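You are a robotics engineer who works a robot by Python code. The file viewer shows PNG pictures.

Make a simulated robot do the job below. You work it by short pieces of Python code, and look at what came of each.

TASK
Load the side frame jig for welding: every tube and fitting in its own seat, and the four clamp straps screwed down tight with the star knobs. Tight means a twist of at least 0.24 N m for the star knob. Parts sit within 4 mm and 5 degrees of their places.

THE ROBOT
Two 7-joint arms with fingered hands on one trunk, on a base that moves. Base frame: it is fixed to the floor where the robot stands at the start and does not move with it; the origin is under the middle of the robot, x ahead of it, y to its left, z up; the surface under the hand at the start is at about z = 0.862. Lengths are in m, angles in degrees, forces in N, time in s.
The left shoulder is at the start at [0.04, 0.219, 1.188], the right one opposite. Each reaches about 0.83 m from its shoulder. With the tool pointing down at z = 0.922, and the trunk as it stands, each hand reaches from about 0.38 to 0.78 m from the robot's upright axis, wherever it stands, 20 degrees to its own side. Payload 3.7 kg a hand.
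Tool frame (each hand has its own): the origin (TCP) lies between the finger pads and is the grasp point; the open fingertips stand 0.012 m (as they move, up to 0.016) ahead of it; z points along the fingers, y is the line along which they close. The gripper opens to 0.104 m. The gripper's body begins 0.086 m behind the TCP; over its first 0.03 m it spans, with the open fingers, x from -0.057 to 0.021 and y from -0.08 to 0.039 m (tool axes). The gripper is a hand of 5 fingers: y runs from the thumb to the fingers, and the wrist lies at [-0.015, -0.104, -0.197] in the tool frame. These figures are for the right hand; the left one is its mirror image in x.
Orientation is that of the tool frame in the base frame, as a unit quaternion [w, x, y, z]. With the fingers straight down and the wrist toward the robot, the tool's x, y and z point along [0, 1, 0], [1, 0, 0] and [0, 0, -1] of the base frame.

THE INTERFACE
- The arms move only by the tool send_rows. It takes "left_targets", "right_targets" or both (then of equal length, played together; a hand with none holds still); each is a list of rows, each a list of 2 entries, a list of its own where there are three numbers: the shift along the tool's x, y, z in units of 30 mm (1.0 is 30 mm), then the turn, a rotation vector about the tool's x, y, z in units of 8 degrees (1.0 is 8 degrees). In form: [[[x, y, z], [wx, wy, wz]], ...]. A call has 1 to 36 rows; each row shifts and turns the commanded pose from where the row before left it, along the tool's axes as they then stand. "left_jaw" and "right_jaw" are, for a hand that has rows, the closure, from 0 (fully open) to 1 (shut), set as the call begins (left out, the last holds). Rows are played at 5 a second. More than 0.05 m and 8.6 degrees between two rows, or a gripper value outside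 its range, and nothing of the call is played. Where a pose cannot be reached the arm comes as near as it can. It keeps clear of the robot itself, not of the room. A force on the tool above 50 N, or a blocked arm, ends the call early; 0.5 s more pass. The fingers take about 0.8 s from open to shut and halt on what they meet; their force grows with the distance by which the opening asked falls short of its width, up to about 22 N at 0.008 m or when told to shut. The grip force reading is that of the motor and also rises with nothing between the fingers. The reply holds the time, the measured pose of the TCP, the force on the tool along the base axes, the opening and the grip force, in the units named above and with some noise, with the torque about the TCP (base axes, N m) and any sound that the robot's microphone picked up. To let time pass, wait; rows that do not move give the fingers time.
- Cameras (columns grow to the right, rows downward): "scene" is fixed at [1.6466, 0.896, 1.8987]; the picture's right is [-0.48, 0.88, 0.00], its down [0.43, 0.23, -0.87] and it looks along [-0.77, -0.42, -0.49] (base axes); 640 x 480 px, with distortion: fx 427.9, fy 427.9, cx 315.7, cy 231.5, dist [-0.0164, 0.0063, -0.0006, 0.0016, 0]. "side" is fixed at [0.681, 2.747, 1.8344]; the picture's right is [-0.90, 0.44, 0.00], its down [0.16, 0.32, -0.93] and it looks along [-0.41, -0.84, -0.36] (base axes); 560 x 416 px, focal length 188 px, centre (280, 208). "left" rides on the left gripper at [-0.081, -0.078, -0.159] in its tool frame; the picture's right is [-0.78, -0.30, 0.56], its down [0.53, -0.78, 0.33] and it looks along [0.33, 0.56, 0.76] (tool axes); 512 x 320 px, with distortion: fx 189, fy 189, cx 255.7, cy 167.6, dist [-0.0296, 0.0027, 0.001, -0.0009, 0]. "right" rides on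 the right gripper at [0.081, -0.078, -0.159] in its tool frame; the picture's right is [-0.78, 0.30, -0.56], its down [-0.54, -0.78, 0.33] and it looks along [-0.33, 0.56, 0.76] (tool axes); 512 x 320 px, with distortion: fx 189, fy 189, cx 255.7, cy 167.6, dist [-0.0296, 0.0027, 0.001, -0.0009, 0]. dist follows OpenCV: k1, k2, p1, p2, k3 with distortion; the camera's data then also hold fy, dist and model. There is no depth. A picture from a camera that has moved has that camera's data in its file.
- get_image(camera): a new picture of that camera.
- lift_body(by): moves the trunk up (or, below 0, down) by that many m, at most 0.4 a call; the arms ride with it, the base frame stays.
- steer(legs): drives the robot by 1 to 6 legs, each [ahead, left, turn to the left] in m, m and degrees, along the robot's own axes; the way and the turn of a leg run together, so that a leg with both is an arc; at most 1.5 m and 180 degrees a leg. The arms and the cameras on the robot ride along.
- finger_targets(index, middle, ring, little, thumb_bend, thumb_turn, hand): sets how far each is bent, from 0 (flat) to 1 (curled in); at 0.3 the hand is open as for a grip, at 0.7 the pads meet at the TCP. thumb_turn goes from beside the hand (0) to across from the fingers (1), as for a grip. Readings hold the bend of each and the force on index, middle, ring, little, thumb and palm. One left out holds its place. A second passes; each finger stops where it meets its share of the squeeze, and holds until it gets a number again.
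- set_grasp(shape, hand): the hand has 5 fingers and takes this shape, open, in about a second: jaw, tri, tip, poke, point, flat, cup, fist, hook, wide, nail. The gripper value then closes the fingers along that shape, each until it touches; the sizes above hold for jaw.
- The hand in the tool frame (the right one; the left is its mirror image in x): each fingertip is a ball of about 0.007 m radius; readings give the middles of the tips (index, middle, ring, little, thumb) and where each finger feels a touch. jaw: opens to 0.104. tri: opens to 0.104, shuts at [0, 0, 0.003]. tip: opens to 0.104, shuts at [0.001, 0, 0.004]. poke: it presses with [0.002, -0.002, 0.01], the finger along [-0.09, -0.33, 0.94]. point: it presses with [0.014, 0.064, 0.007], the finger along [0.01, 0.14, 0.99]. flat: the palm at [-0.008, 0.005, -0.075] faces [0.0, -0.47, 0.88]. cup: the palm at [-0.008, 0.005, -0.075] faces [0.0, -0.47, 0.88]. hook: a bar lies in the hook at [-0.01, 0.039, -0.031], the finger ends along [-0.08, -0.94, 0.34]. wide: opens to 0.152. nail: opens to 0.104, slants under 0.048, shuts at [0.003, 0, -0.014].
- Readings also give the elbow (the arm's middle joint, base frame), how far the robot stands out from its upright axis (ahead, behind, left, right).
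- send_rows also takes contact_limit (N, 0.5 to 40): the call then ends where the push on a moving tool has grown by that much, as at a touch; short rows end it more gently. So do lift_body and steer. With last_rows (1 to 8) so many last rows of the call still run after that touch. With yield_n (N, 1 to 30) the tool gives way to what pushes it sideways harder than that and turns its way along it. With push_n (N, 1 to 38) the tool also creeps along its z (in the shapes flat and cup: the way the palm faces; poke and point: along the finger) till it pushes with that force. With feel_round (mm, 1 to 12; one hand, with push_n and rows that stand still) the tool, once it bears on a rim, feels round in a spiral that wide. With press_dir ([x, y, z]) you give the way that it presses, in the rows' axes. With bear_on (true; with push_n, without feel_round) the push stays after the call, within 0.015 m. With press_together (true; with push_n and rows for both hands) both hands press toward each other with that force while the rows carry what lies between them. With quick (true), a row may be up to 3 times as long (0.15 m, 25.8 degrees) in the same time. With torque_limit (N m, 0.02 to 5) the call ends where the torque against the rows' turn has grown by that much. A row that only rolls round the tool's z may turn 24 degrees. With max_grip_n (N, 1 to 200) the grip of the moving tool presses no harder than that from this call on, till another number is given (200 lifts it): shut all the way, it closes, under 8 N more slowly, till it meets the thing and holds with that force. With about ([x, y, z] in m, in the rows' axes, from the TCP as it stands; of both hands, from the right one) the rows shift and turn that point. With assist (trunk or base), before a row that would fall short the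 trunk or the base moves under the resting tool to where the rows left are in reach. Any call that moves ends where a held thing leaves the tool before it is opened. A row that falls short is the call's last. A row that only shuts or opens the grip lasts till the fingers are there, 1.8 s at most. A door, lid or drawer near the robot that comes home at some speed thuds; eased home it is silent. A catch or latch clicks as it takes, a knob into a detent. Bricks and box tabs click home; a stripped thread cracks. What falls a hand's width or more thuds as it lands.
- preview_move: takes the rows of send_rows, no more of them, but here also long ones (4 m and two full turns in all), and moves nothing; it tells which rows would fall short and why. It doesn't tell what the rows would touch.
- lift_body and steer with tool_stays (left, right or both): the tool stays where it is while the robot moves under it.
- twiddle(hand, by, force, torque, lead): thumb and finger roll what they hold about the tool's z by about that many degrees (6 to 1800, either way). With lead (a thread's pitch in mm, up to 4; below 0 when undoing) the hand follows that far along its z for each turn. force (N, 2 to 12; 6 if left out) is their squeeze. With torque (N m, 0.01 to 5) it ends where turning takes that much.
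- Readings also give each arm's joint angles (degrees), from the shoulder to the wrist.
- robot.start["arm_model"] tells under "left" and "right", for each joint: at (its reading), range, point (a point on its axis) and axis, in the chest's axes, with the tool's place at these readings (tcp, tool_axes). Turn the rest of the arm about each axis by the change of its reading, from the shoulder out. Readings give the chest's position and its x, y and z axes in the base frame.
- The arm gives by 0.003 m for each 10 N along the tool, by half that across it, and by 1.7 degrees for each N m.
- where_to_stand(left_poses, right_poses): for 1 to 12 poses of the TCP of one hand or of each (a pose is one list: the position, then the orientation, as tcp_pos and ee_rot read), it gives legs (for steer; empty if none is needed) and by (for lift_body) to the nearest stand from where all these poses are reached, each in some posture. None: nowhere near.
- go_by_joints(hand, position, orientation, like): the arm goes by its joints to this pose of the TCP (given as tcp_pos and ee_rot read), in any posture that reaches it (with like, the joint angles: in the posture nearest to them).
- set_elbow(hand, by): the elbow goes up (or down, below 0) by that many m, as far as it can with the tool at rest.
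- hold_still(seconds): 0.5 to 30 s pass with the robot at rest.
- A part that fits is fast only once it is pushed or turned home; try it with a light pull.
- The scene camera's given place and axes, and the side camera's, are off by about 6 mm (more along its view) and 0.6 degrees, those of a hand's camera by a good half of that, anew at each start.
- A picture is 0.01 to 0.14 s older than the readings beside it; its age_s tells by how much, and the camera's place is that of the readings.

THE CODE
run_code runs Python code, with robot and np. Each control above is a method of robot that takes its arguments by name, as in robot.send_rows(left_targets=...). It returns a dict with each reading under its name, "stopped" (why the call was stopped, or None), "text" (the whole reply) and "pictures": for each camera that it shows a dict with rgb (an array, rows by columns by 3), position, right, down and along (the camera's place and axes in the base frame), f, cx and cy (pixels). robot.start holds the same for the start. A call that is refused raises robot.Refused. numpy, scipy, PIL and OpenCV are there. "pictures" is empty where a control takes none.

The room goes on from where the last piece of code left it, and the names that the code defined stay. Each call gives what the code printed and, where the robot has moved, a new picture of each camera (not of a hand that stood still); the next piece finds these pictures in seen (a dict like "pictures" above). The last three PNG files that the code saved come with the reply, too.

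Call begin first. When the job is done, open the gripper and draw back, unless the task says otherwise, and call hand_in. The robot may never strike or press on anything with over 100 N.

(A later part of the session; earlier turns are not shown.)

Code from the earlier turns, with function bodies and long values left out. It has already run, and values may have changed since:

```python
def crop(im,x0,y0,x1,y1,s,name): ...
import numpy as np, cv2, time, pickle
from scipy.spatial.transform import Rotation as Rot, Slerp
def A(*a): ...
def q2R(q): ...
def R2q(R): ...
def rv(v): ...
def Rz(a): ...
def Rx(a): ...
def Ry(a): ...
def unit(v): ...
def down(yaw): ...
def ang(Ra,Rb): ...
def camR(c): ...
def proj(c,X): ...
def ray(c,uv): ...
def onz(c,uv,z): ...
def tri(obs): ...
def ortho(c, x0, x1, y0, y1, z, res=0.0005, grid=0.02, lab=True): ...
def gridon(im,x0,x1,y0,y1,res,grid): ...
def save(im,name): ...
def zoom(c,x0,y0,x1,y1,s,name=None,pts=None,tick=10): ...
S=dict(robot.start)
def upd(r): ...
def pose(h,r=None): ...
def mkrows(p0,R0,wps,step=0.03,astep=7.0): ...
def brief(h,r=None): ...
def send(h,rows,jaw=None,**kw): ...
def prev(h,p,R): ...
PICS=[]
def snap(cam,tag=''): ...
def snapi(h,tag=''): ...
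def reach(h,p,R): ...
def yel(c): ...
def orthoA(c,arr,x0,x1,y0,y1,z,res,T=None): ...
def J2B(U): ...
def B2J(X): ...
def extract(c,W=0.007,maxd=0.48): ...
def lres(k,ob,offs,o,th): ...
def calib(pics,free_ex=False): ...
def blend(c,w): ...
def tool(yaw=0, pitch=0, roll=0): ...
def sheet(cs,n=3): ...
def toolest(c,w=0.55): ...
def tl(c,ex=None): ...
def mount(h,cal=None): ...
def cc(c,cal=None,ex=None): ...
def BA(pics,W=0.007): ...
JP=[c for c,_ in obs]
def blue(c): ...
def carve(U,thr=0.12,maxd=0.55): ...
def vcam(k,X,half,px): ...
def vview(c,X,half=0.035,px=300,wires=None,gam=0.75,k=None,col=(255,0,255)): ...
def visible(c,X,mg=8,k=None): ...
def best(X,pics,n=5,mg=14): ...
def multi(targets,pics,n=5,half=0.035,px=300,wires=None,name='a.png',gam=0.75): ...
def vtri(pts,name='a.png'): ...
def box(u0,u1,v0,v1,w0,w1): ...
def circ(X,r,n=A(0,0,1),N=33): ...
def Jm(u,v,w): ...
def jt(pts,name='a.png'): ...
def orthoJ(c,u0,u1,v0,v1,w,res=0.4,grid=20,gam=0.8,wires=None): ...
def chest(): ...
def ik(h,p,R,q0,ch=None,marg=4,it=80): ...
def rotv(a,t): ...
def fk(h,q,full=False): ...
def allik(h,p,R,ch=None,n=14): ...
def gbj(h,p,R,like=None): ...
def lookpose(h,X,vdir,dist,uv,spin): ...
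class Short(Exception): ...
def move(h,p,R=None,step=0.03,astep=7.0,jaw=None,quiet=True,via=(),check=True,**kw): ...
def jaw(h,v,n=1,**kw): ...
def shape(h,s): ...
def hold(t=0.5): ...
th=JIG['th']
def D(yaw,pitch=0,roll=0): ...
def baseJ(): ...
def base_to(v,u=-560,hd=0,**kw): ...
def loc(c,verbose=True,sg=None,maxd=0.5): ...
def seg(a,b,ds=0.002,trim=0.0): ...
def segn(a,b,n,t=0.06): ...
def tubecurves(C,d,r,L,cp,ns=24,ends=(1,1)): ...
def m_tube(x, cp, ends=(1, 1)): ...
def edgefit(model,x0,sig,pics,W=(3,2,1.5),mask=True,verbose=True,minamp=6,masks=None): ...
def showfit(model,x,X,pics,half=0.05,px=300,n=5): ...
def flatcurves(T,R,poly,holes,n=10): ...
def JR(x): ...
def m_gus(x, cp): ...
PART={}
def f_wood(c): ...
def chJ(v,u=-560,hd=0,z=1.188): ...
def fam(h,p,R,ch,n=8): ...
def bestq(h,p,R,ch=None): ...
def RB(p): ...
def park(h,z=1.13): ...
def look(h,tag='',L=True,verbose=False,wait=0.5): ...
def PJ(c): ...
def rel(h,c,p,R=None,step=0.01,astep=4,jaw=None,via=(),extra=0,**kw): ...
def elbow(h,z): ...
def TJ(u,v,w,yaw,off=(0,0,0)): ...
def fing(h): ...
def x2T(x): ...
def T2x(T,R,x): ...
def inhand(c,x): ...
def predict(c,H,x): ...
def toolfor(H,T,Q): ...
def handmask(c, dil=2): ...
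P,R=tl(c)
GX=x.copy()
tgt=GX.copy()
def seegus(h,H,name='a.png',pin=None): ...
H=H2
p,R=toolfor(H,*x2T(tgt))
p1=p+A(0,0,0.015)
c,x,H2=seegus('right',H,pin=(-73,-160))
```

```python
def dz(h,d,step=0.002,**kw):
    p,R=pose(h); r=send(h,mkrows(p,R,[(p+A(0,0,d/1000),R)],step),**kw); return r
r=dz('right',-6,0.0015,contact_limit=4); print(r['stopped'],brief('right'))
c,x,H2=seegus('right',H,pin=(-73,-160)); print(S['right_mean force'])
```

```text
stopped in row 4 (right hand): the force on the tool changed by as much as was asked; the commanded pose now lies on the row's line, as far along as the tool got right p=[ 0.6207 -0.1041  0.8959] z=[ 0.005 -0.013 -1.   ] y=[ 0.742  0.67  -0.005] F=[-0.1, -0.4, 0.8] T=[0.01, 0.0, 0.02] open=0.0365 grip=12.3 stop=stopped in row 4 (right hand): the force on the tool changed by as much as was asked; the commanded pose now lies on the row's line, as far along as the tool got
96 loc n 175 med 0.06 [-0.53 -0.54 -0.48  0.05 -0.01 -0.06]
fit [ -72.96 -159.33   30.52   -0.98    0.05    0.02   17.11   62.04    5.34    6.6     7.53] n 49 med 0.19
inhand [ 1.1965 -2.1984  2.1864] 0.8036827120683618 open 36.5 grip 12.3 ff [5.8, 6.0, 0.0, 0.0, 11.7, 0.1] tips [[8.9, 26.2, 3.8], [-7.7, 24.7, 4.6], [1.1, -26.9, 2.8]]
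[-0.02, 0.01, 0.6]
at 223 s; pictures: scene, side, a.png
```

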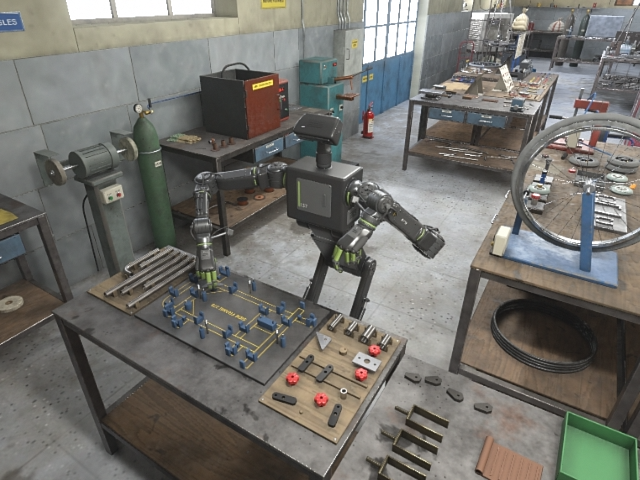

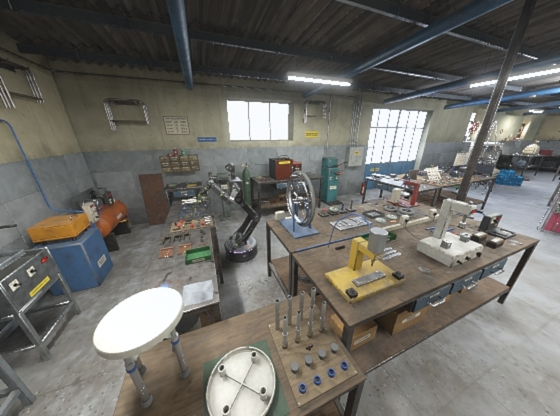

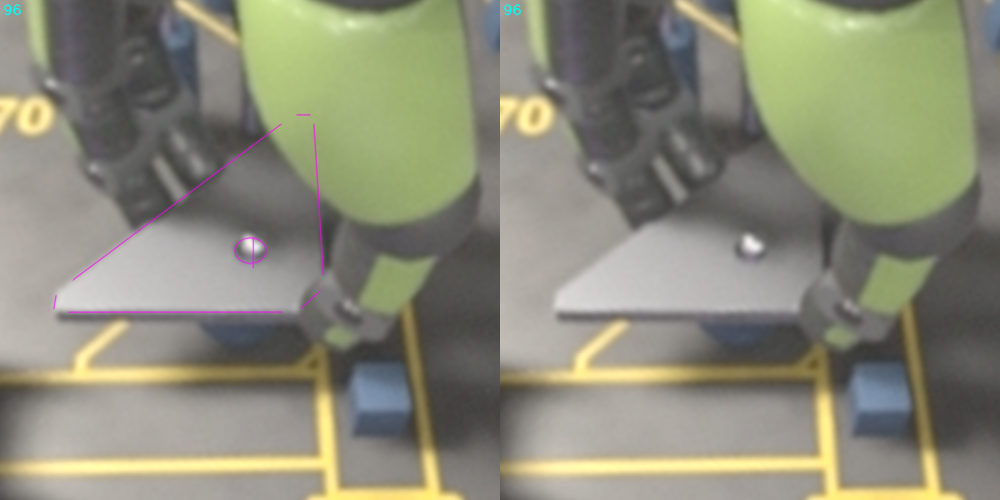

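```python
def m_disc(x,cp): return [circ(Jm(*x[:3]),x[3]/2000,N=41)]
rows=[]
for U in [(-69,-156,23,26),(64,-156,23,26)]:
    ps=best(Jm(*U[:3]),JP,9); x=edgefit(m_disc,U,(2,2,3,2),ps,W=(2.5,2,1.5),minamp=3); rows.append(showfit(m_disc,x,Jm(*x[:3]),ps,0.025,260,6))
def m_rect(x,cp):
    P=[Jm(x[0],x[2],x[4]),Jm(x[1],x[2],x[4]),Jm(x[1],x[3],x[4]),Jm(x[0],x[3],x[4])]; return [segn(P[i],P[(i+1)%4],12,0.1) for i in range(4)]
for U,hf in [((-25,1,120,187,23),0.045),((-113,-92,-90,-76,15),0.025)]:
    X=Jm((U[0]+U[1])/2,(U[2]+U[3])/2,U[4]); ps=best(X,JP,9); x=edgefit(m_rect,U,(2,2,2,2,3),ps,W=(2.5,2,1.5),minamp=3); rows.append(showfit(m_rect,x,X,ps,hf,260,6))
save(np.vstack(rows),'a.png')
```

```text
fit [ -69.04 -155.92   24.29   25.61] n 350 med 0.41
fit [  64.09 -156.05   24.16   25.62] n 353 med 0.48
fit [-25.13   0.68 119.35 186.98  23.81] n 383 med 0.35
fit [-114.37  -91.02  -90.47  -74.13   16.19] n 376 med 0.40
at 223 s; pictures: a.png
```

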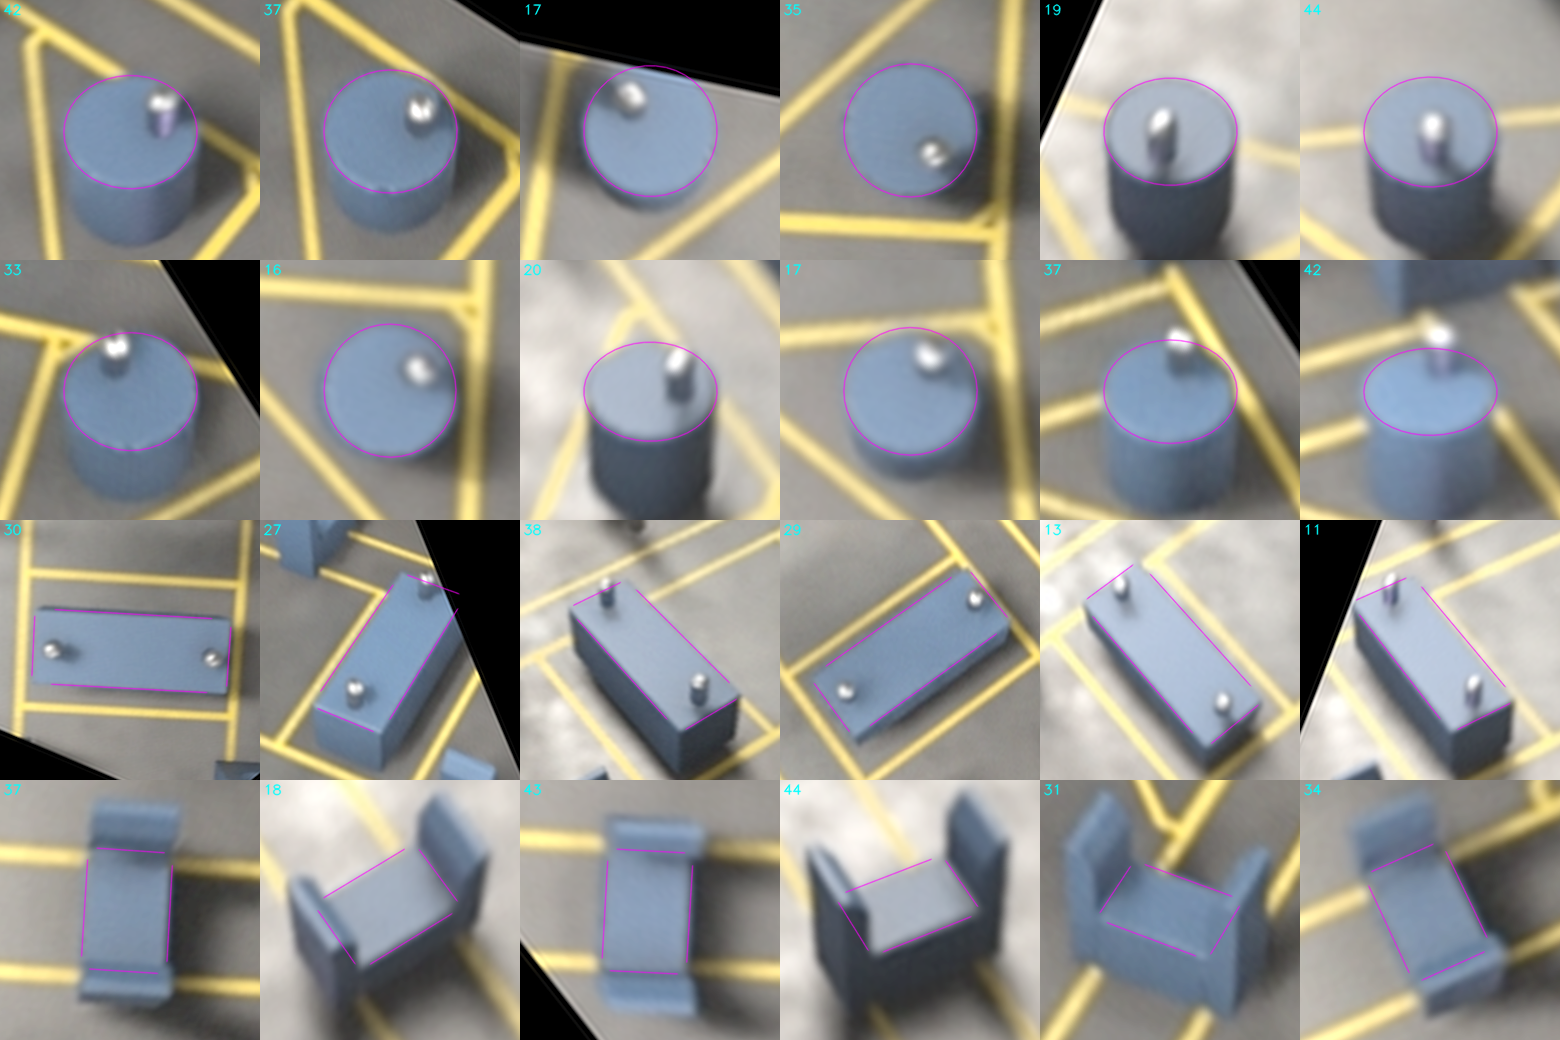

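```python
jaw('right',0.48,2); print(fing('right'))
dz('right',50,0.01)
c=look('right',verbose=True); c['mask']=handmask(c)
x=GX.copy(); x[:6]=(-73,-160,30.3,0,0,0)
x=edgefit(m_gus,x,(1,1,0.3,3,0,0,0,0,0,0,0),[c],W=(2.5,2,1.5))
save(np.hstack([vview(c,Jm(*x[:3]),0.06,500,m_gus(x,None))[0],vview(c,Jm(*x[:3]),0.06,500)[0]]),'a.png')
```

```text
open 54.6 grip 0.0 ff [0.1, 0.0, 0.0, 0.1, 0.1, 0.0] tips [[8.5, 35.2, 4.2], [-9.5, 33.3, 3.9], [-0.7, -35.4, 3.2]]
97 loc n 179 med 0.07 [-0.64 -0.14 -0.25  0.06  0.01 -0.04]
fit [ -72.87 -159.38   30.47   -0.89    0.      0.     17.11   62.04    5.34    6.6     7.53] n 77 med 0.45
at 226 s; pictures: scene, right, side, a.png
```

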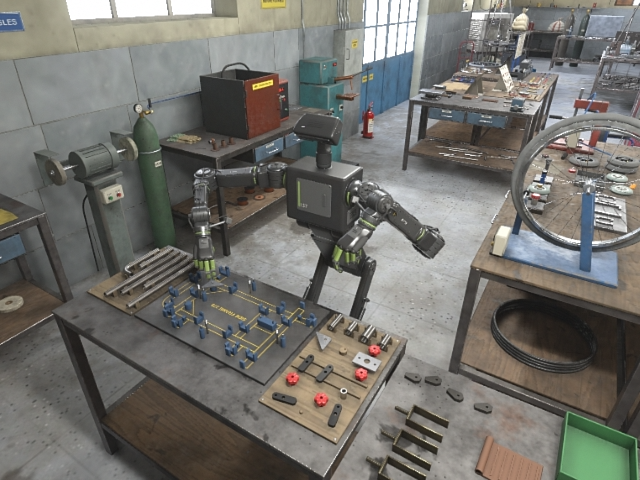

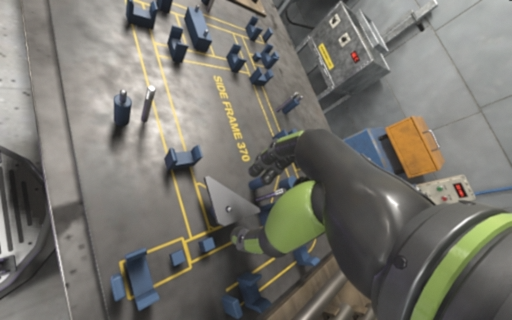

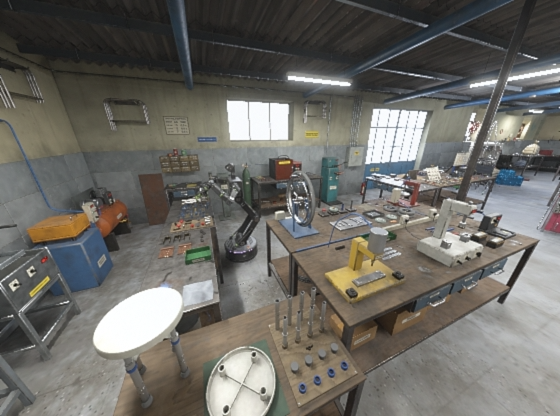

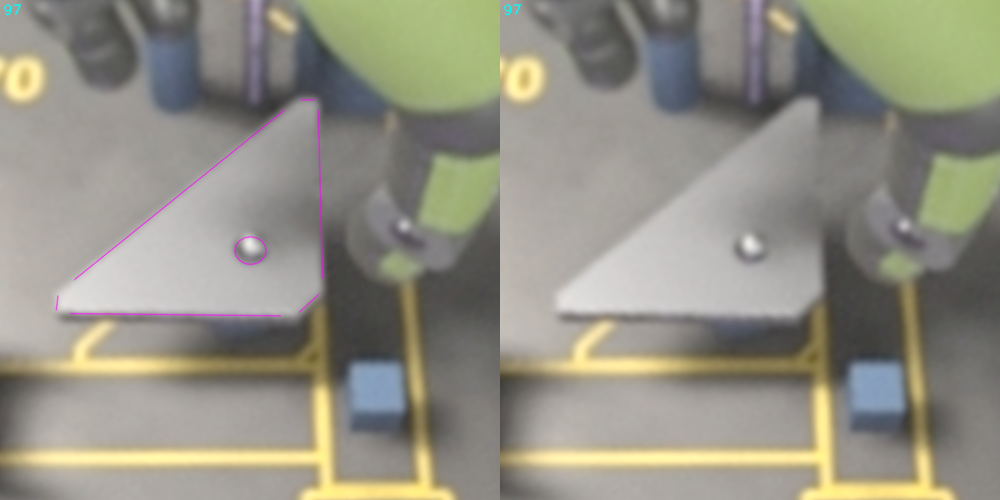

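```python
DONE={'gusNear':x.copy()}
move('right',Jm(-50,-120,160),D(0),step=0.04)
base_to(480,-572)
elbow('right',1.2)
g=PART['gusA'].copy()
p,R=TJ(g[0],g[1],18.4,-45,(0,2,0))
move('right',p+A(0,0,0.045),R,step=0.04,via=[(p+A(0,0,0.1),R)]); print(S['right_joint angles'],S['right_elbow'])
c=look('right'); c['mask']=handmask(c)
x=edgefit(m_gus,g,(2,2,0.3,2,0,0,0,0,0,0,0),[c]); g=(g+x)/2
p,R=TJ(g[0],g[1],18.4,-45,(0,2,0))
r=rel('right',c,p,R,step=0.008,via=[(p+A(0,0,0.02),R)],contact_limit=4); print(brief('right'))
r=jaw('right',1.0,1,max_grip_n=12); c=look('right'); c['mask']=handmask(c); print(fing('right'),S['right_mean force'])
x=edgefit(m_gus,g,(2,2,0.3,2,0,0,0,0,0,0,0),[c]); H=inhand(c,x); print(H[0]*1000)
if 0.034<S['right_opening']<0.043:
    P,R=tl(c); r=rel('right',c,P+A(0,0,0.012),R,step=0.004,contact_limit=6)
    move('right',P+A(0,0,0.08),R,step=0.015)
    c,x,H=seegus('right',H)
```

```text
base [-572.  478.] 0.1 None
elbow [0.3912, 0.0977, 1.2005] [92.9, 49.4, -87.5, 112.0, 59.6, -77.1, 66.1]
[85.0, 23.1, -95.9, 95.8, 51.8, -100.4, 117.5] [0.4737, 0.2177, 1.1646]
fit [-47.67 369.77  17.75 -89.81   0.     0.    17.17  62.02   5.24   6.68   7.67] n 83 med 0.24
right p=[0.6761 0.4212 0.8808] z=[-0.003 -0.003 -1.   ] y=[ 0.664 -0.748  0.   ] F=[0.7, 0.5, 0.1] T=[0.0, -0.03, 0.0] open=0.0546 grip=0.0 stop=None
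open 38.2 grip 11.8 ff [5.5, 5.5, 0.1, 0.0, 10.8, 0.0] tips [[8.8, 25.6, 4.2], [-8.9, 26.1, 4.4], [0.1, -28.1, 2.8]] [-0.12, -0.07, -0.1]
fit [-47.71 370.76  17.69 -90.31   0.     0.    17.17  62.02   5.24   6.68   7.67] n 46 med 0.15
[-0.3164 -2.7701  0.7179]
100 no lines
fit [-45.6  371.8   98.67 -90.32  -0.28  -0.07  17.11  62.04   5.34   6.6    7.53] n 51 med 0.22
inhand [-0.3405 -2.9336  0.7851] 0.31179941086354235 open 38.1 grip 11.6 ff [5.3, 5.4, 0.0, 0.0, 10.7, 0.1] tips [[8.8, 25.6, 4.2], [-8.9, 26.1, 4.4], [0.1, -28.1, 2.8]]
at 243 s; pictures: scene, right, left, side, a.png
```

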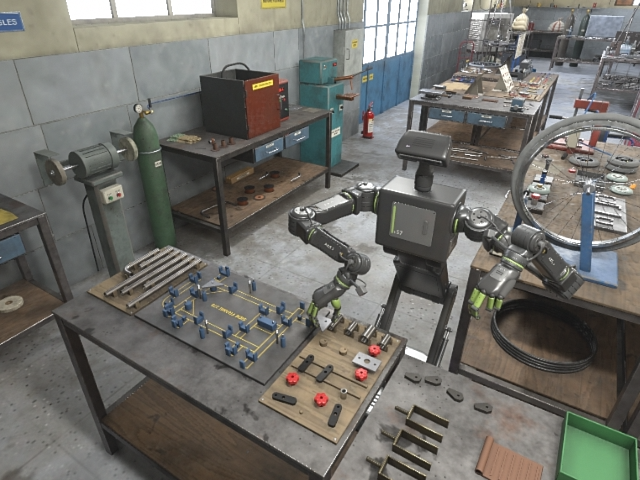

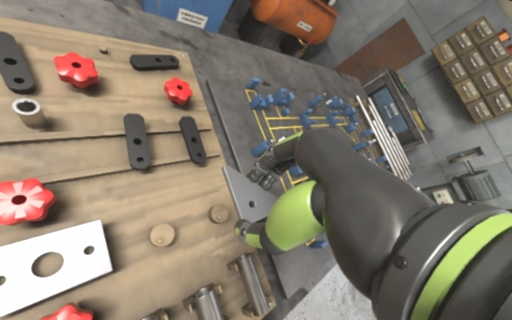

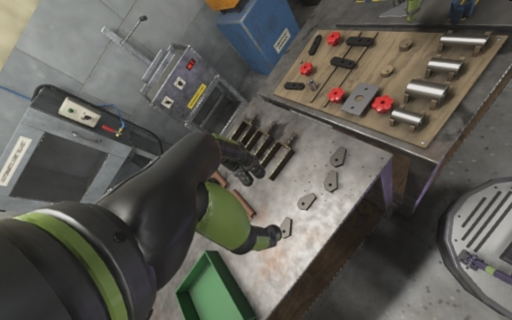

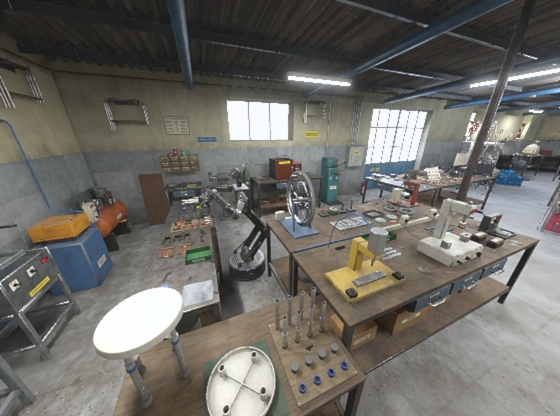

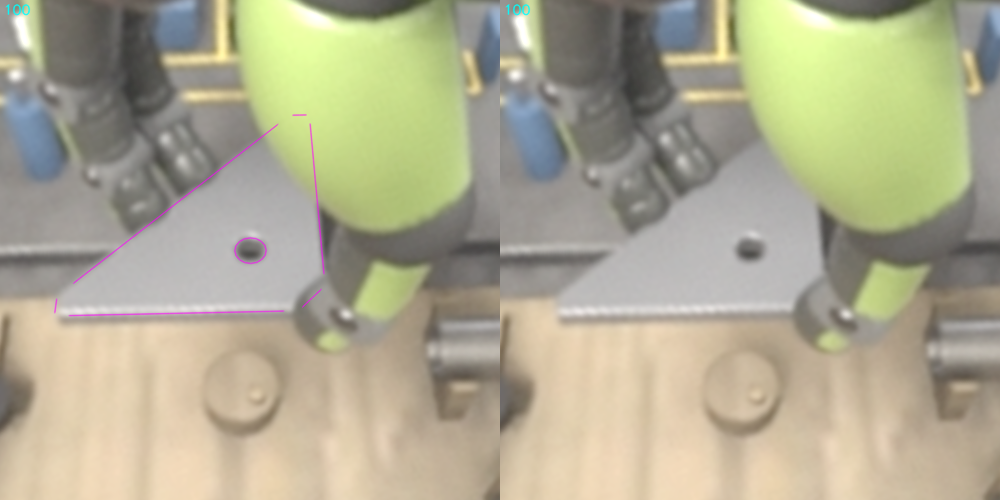

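```python
move('right',Jm(-40,300,170),D(10),step=0.03,astep=5)
base_to(-190,-570)
base_to(-190,-562,45)
print(S['right_joint angles'],S['right_elbow'],B2J(pose('right')[0]))
tgt=GX.copy(); tgt[:6]=(67.8,-160,80,90,0,0)
p,R=toolfor(H,*x2T(tgt))
move('right',Jm(0,-140,150),D(100),step=0.03,astep=5); print(S['right_joint angles'],S['right_elbow'])
elbow('right',1.2)
move('right',p,R,step=0.03,astep=5,via=[(p+A(0,0,0.04),R)]); print(S['right_joint angles'],S['right_elbow'])
c=look('right',verbose=True); tgt[2]=48; p,R=toolfor(H,*x2T(tgt)); rel('right',c,p,R)
c,x,H2=seegus('right',H,pin=(67.8,-160))
```

```text
base [-570. -186.] 0.5 None
base [-565. -190.] 45.7 None
[96.9, 50.5, -90.1, 108.6, 66.8, -69.4, 53.2] [0.6243, -0.2686, 1.2072] [-0.061   0.0629  0.1681]
[88.3, 83.8, -82.8, 102.2, 113.8, -65.6, -39.6] [0.5577, -0.4366, 1.1839]
elbow [0.5567, -0.4394, 1.1998] [94.8, 84.0, -91.7, 102.3, 114.4, -63.3, -40.7]
[86.1, 67.1, -93.0, 65.6, 128.3, -85.1, -94.6] [0.6043, -0.3542, 1.1723]
101 loc n 154 med 0.04 [ 0.64 -0.89  0.39 -0.02 -0.03  0.03]
102 loc n 144 med 0.04 [ 0.67 -0.92  0.56 -0.01  0.04 -0.02]
fit [  67.59 -159.72   46.66   90.61    0.11    0.23   17.11   62.04    5.34    6.6     7.53] n 42 med 0.40
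inhand [-0.7899 -3.3418  0.9398] 0.8145898100944573 open 37.0 grip 12.0 ff [5.5, 5.2, 0.1, 0.0, 10.8, 0.0] tips [[9.2, 25.2, 5.2], [-8.1, 25.6, 4.2], [0.8, -28.0, 2.9]]
at 262 s; pictures: scene, right, left, side, a.png
```

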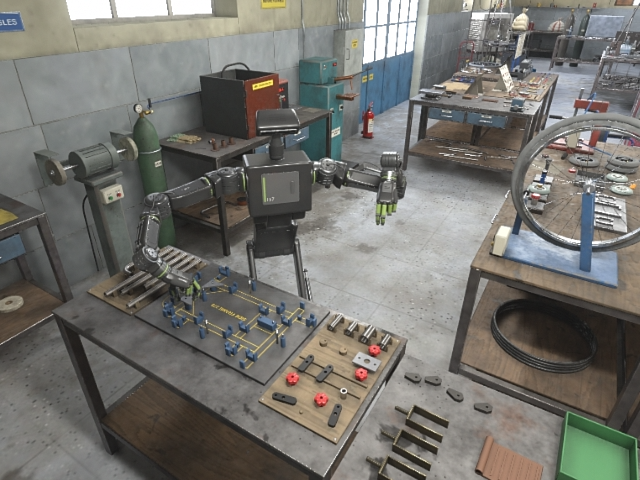

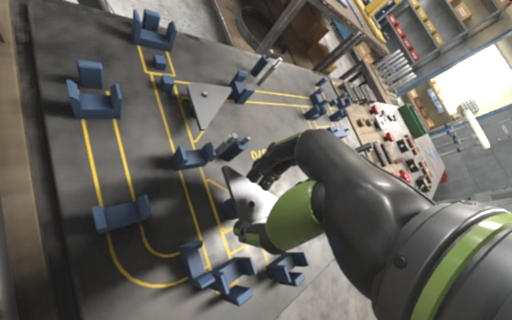

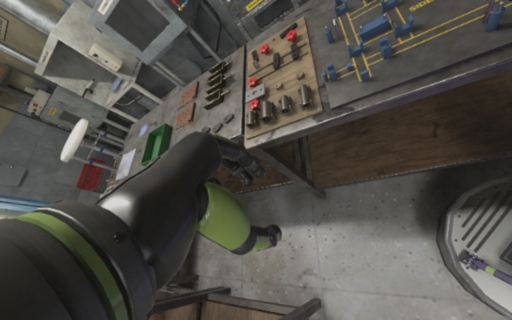

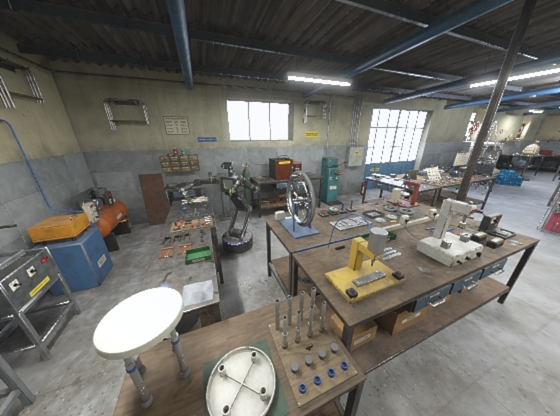

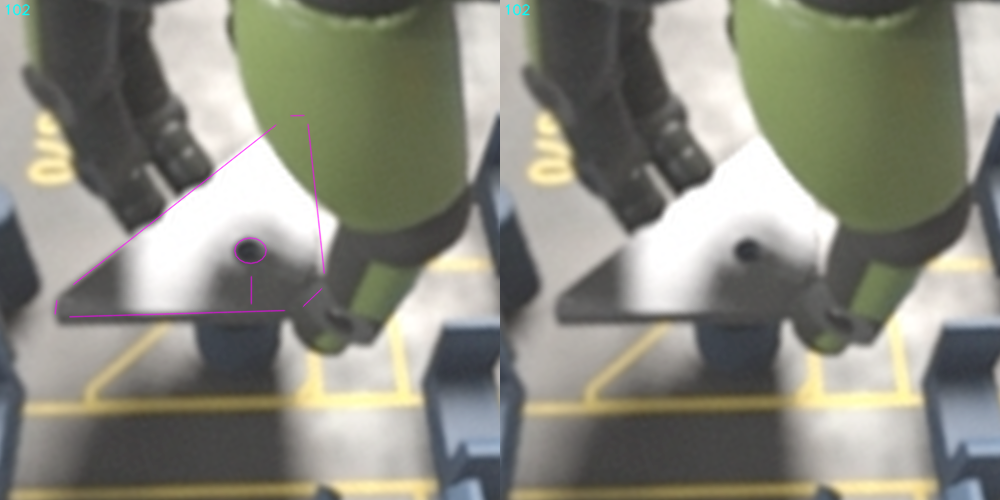

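```python
H=((H[0]+H2[0])/2,H[1]@Rot.from_rotvec(0.5*Rot.from_matrix(H[1].T@H2[1]).as_rotvec()).as_matrix())
tgt[2]=28; p,R=toolfor(H,*x2T(tgt))
r=rel('right',c,p,R,step=0.002,via=[(p+A(0,0,0.015),R)],contact_limit=3.5); print(brief('right'))
c,x,H2=seegus('right',H,pin=(67.8,-160)); print(S['right_mean force'])
if x[2]<31.5 and abs(x[3]-90)<1.3:
    jaw('right',0.48,2); dz('right',50,0.01)
    c=look('right',verbose=True); c['mask']=handmask(c)
    x=GX.copy(); x[:6]=(67.8,-160,30.4,90,0,0)
    x=edgefit(m_gus,x,(1,1,0.3,3,0,0,0,0,0,0,0),[c],W=(2.5,2,1.5)); DONE['gusFar']=x.copy()
    save(np.hstack([vview(c,Jm(*x[:3]),0.06,500,m_gus(x,None))[0],vview(c,Jm(*x[:3]),0.06,500)[0]]),'a.png')
```

```text
STOP stopped in row 10 (right hand): the force on the tool changed by as much as was asked; the commanded pose now lies on the row's line, as far along as the tool got
right p=[ 0.7555 -0.1116  0.8948] z=[ 0.002  0.007 -1.   ] y=[-0.664  0.748  0.004] F=[-0.2, 0.5, 0.2] T=[-0.01, 0.04, -0.01] open=0.0380 grip=12.0 stop=stopped in row 10 (right hand): the force on the tool changed by as much as was asked; the commanded pose now lies on the row's line, as far along as the tool got
103 loc n 137 med 0.04 [ 0.26 -0.7  -0.33  0.04 -0.04 -0.  ]
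fit [  68.02 -159.97   31.06   91.34    0.03   -0.41   17.11   62.04    5.34    6.6     7.53] n 34 med 0.50
inhand [-1.0105 -2.9937  0.6898] 1.1591701138769135 open 38.0 grip 12.2 ff [5.6, 5.7, 0.0, 0.1, 11.5, 0.0] tips [[9.1, 25.3, 2.8], [-8.8, 25.3, 3.7], [0.8, -28.0, 2.9]]
[-0.04, 0.08, -0.12]
at 266 s; pictures: scene, right, side, a.png
```

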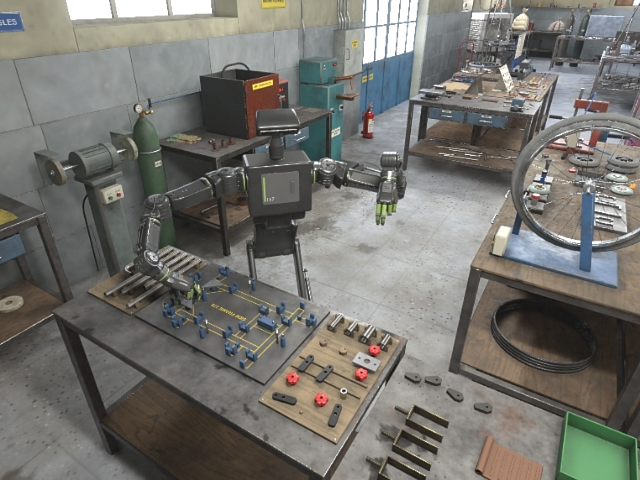

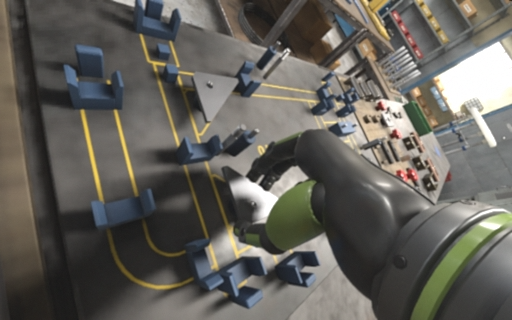

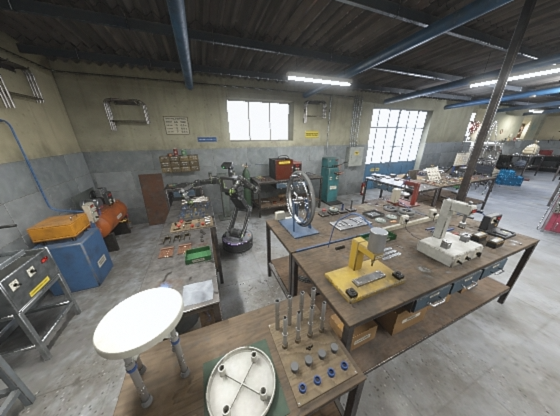

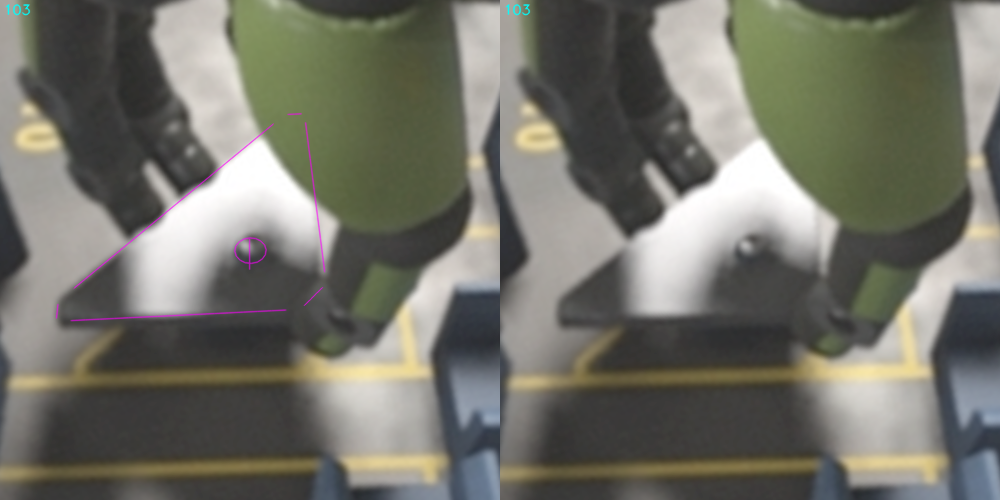

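```python
jaw('right',0.48,2); dz('right',50,0.01)
c1=look('right',verbose=True); c1['mask']=handmask(c1)
move('right',Jm(40,-230,110),D(80),step=0.03)
c2=look('right',verbose=True); c2['mask']=handmask(c2)
x=GX.copy(); x[:6]=(67.8,-160,30.4,90,0,0)
x=edgefit(m_gus,x,(1,1,0.3,3,0,0,0,0,0,0,0),[c1,c2],W=(2.5,2,1.5)); DONE['gusFar']=x.copy()
x2=edgefit(m_gus,DONE['gusNear'],(1,1,0.3,3,0,0,0,0,0,0,0),[c1,c2],W=(2.5,2,1.5))
save(np.vstack([showfit(m_gus,x,Jm(*x[:3]),[c1,c2],0.06,400,2),showfit(m_gus,x2,Jm(*x2[:3]),[c1,c2],0.06,400,2)]),'a.png')
```

```text
104 loc n 153 med 0.04 [-0.23 -1.1   0.16 -0.05  0.    0.  ]
105 loc n 211 med 0.05 [-0.35 -0.4  -0.43 -0.07 -0.07  0.05]
fit [  67.96 -159.75   30.26   90.34    0.      0.     17.11   62.04    5.34    6.6     7.53] n 123 med 0.36
fit [ -72.6  -159.62   30.64   -0.88    0.      0.     17.11   62.04    5.34    6.6     7.53] n 152 med 0.52
at 271 s; pictures: scene, right, side, a.png
```

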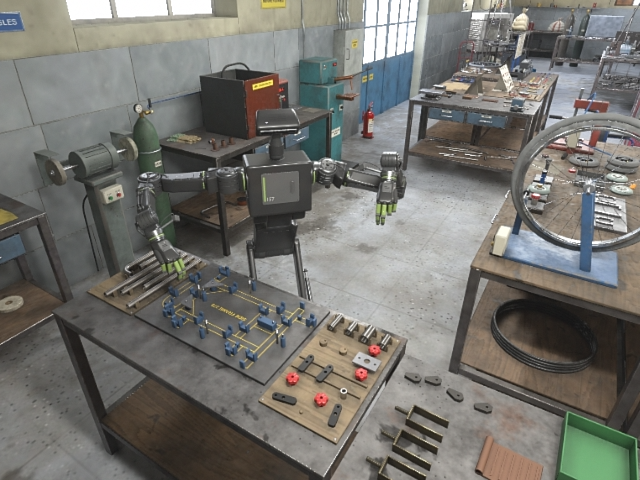

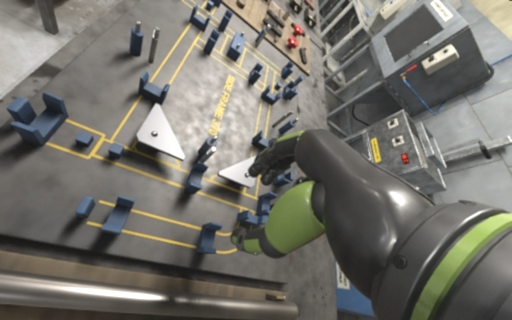

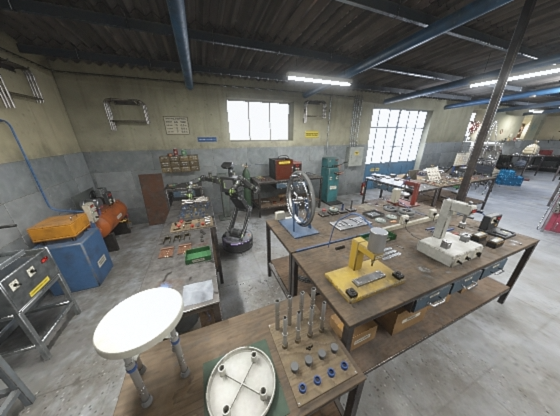

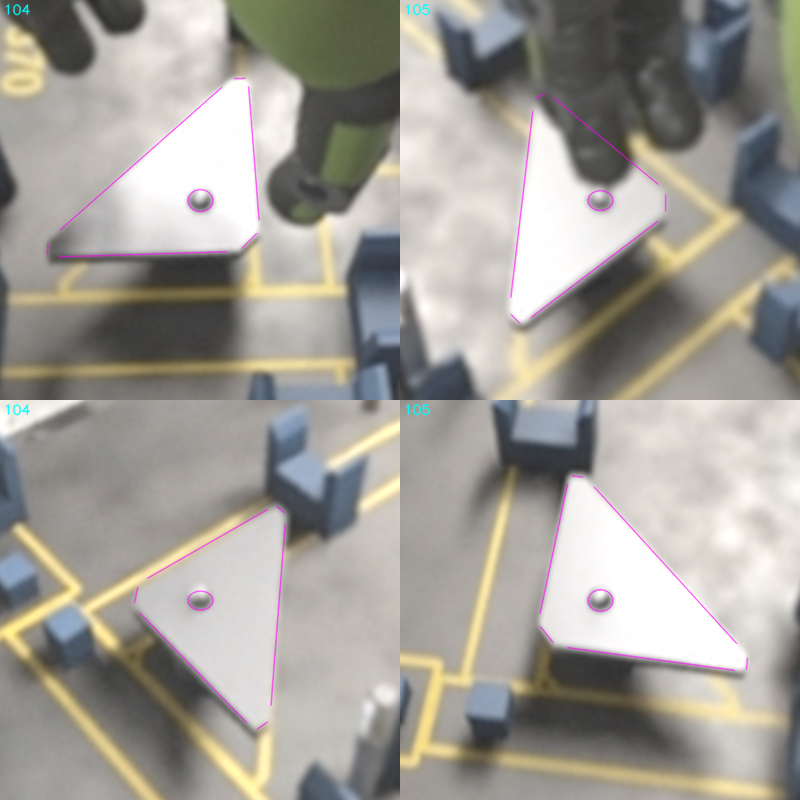

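```python
move('right',Jm(-60,-250,170),D(60),step=0.04)
base_to(-190,-570,15)
RP=[]
for U,R in [((-60,-420,120),D(30)),((-100,-560,120),D(20)),((-10,-600,120),D(40)),((80,-520,120),D(30)),((60,-420,120),D(50)),((-60,-520,120),D(70)),((-140,-470,110),D(0))]:
    try: move('right',Jm(*U),R,step=0.04)
    except Short as e: print('skip',U,str(e)[:150]); continue
    c=look('right',verbose=True); c['mask']=handmask(c); RP.append(c)
save(sheet(RP),'a.png')
```

```text
base [-561. -192.] 15.0 None
106 loc n 112 med 0.07 [-0.58 -0.56 -0.12 -0.02  0.05  0.03]
107 loc n 30 med 0.05 [-0.   -0.07  0.03  0.01  0.01 -0.01]
108 no lines
109 loc n 65 med 0.06 [-0.12 -0.42 -0.05  0.01  0.    0.04]
110 loc n 94 med 0.06 [-0.34 -0.15 -0.25 -0.03  0.04 -0.02]
111 no lines
112 loc n 115 med 0.04 [-0.04 -0.65  0.21  0.03 -0.03 -0.03]
at 288 s; pictures: scene, right, left, side, a.png
```

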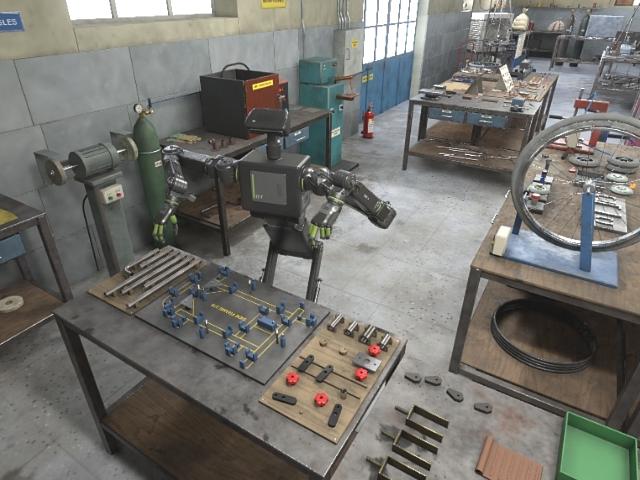

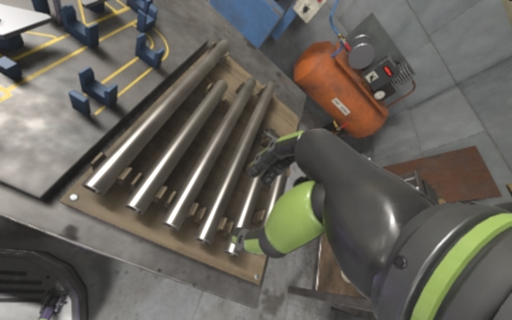

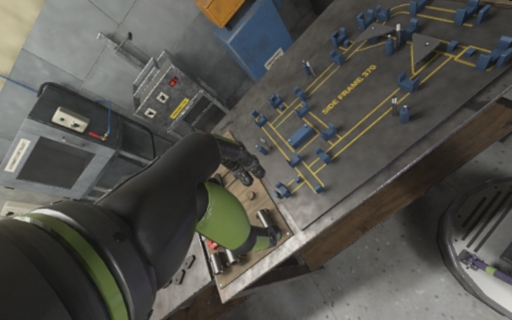

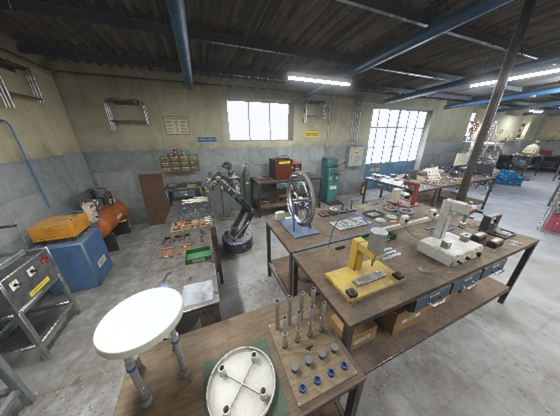

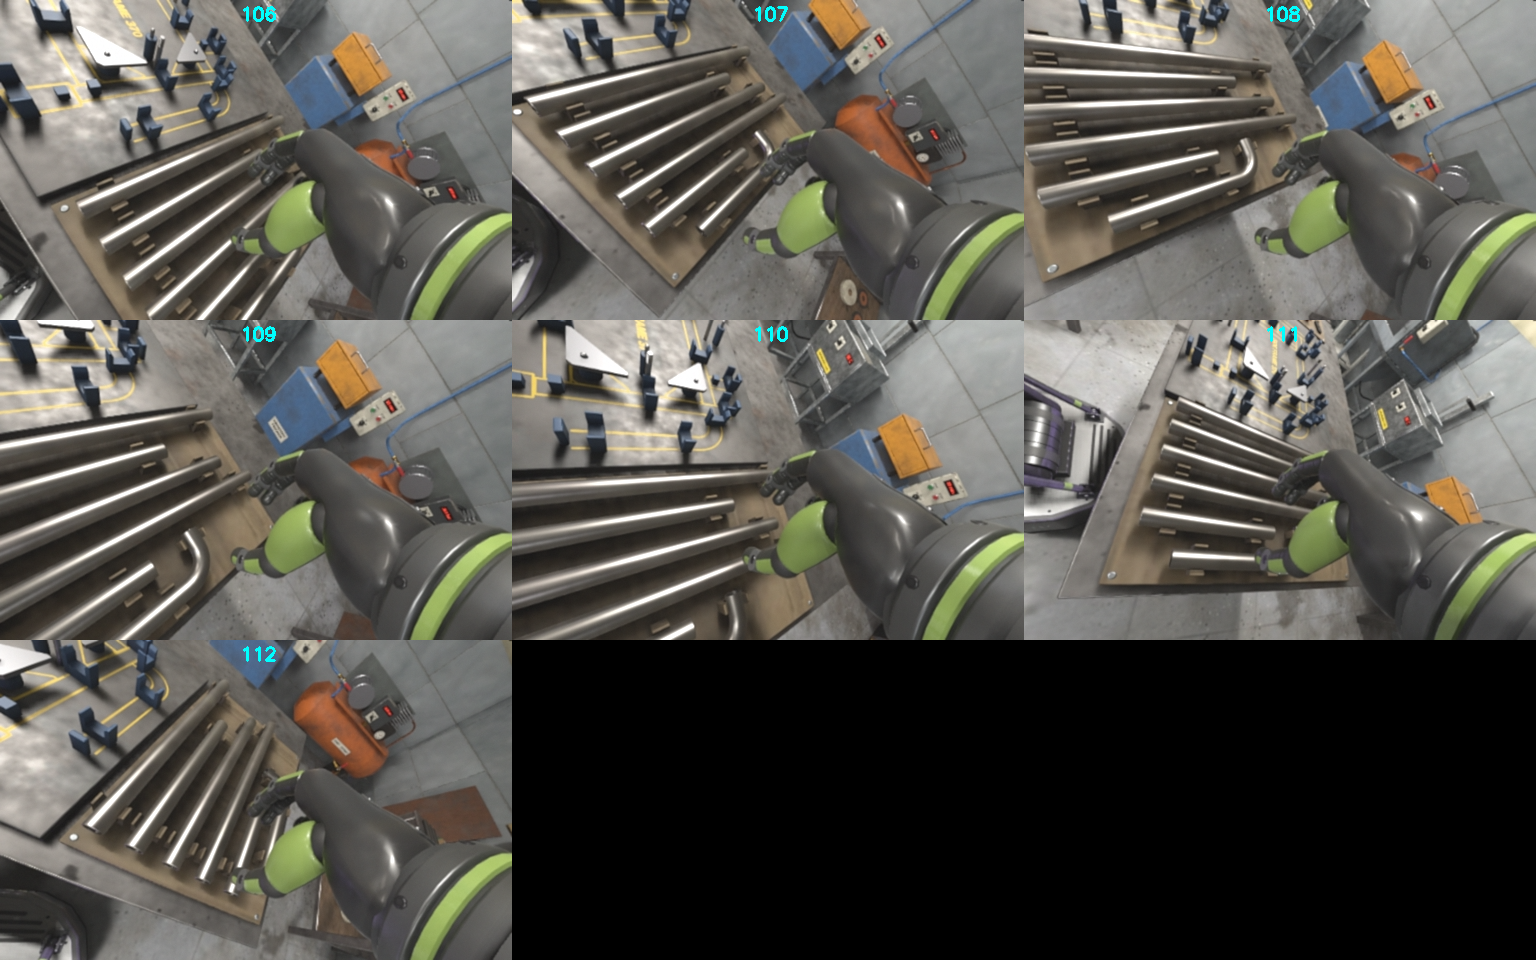

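```python
RA=RP+[PICS[i] for i in (19,20,21,22,23,35,36)]
def f_mix(c):
    g=cv2.GaussianBlur(np.sqrt(np.minimum(c['rgb'].astype(np.float32),110))*16,(0,0),0.5).mean(-1,keepdims=True)
    return np.concatenate([f_wood(c)*1.0,g*0.8],-1)
LEN={'rail1':370,'post':260,'back':330,'rail2':370,'brace':175}
def m_rack(x,cp):
    out=[]
    for i,L in enumerate(LEN.values()): out+=m_tube((x[0]+L/2,x[1]-x[2]*i,x[3],0,0,x[4],L),cp)
    return out
xr=edgefit(m_rack,(-179,-336,43,27,22),(3,3,0.5,6,0.5),RA,W=(4,3,2,1.5),feat=f_mix,minamp=3)
for i,(nm,L) in enumerate(LEN.items()):
    PART[nm]=edgefit(m_tube,(xr[0]+L/2,xr[1]-xr[2]*i,xr[3],0,0,22,L),(2,1,1,0.3,0,0,4),RA,W=(2,1.5),feat=f_mix,minamp=3)
rows=[]
for nm,sg in (('rail1',-1),('back',-1),('post',1),('brace',1)):
    x=PART[nm]; X=Jm(x[0]+sg*x[6]/2,x[1],x[2]); ims=[]
    for c in best(X,RA,5): ims.append(vview(c,X,0.04,280,sum([m_tube(PART[n],cc(c)['position']) for n in LEN],[]))[0])
    while len(ims)<5: ims.append(ims[0]*0)
    rows.append(np.hstack(ims))
save(np.vstack(rows),'a.png')
```

```text
fit [-177.93 -334.03   43.97   18.4    22.32] n 3299 med 0.44
fit [   6.46 -334.34   19.18    0.05    0.     22.    368.17] n 719 med 0.40
fit [ -47.96 -377.91   18.49    0.02    0.     22.    259.79] n 775 med 0.44
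fit [ -13.78 -421.95   18.44   -0.06    0.     22.    328.69] n 794 med 0.44
fit [   6.93 -465.72   18.04    0.08    0.     22.    369.59] n 737 med 0.42
fit [ -89.81 -509.86   18.1     0.15    0.     22.    175.24] n 566 med 0.43
at 288 s; pictures: a.png
```

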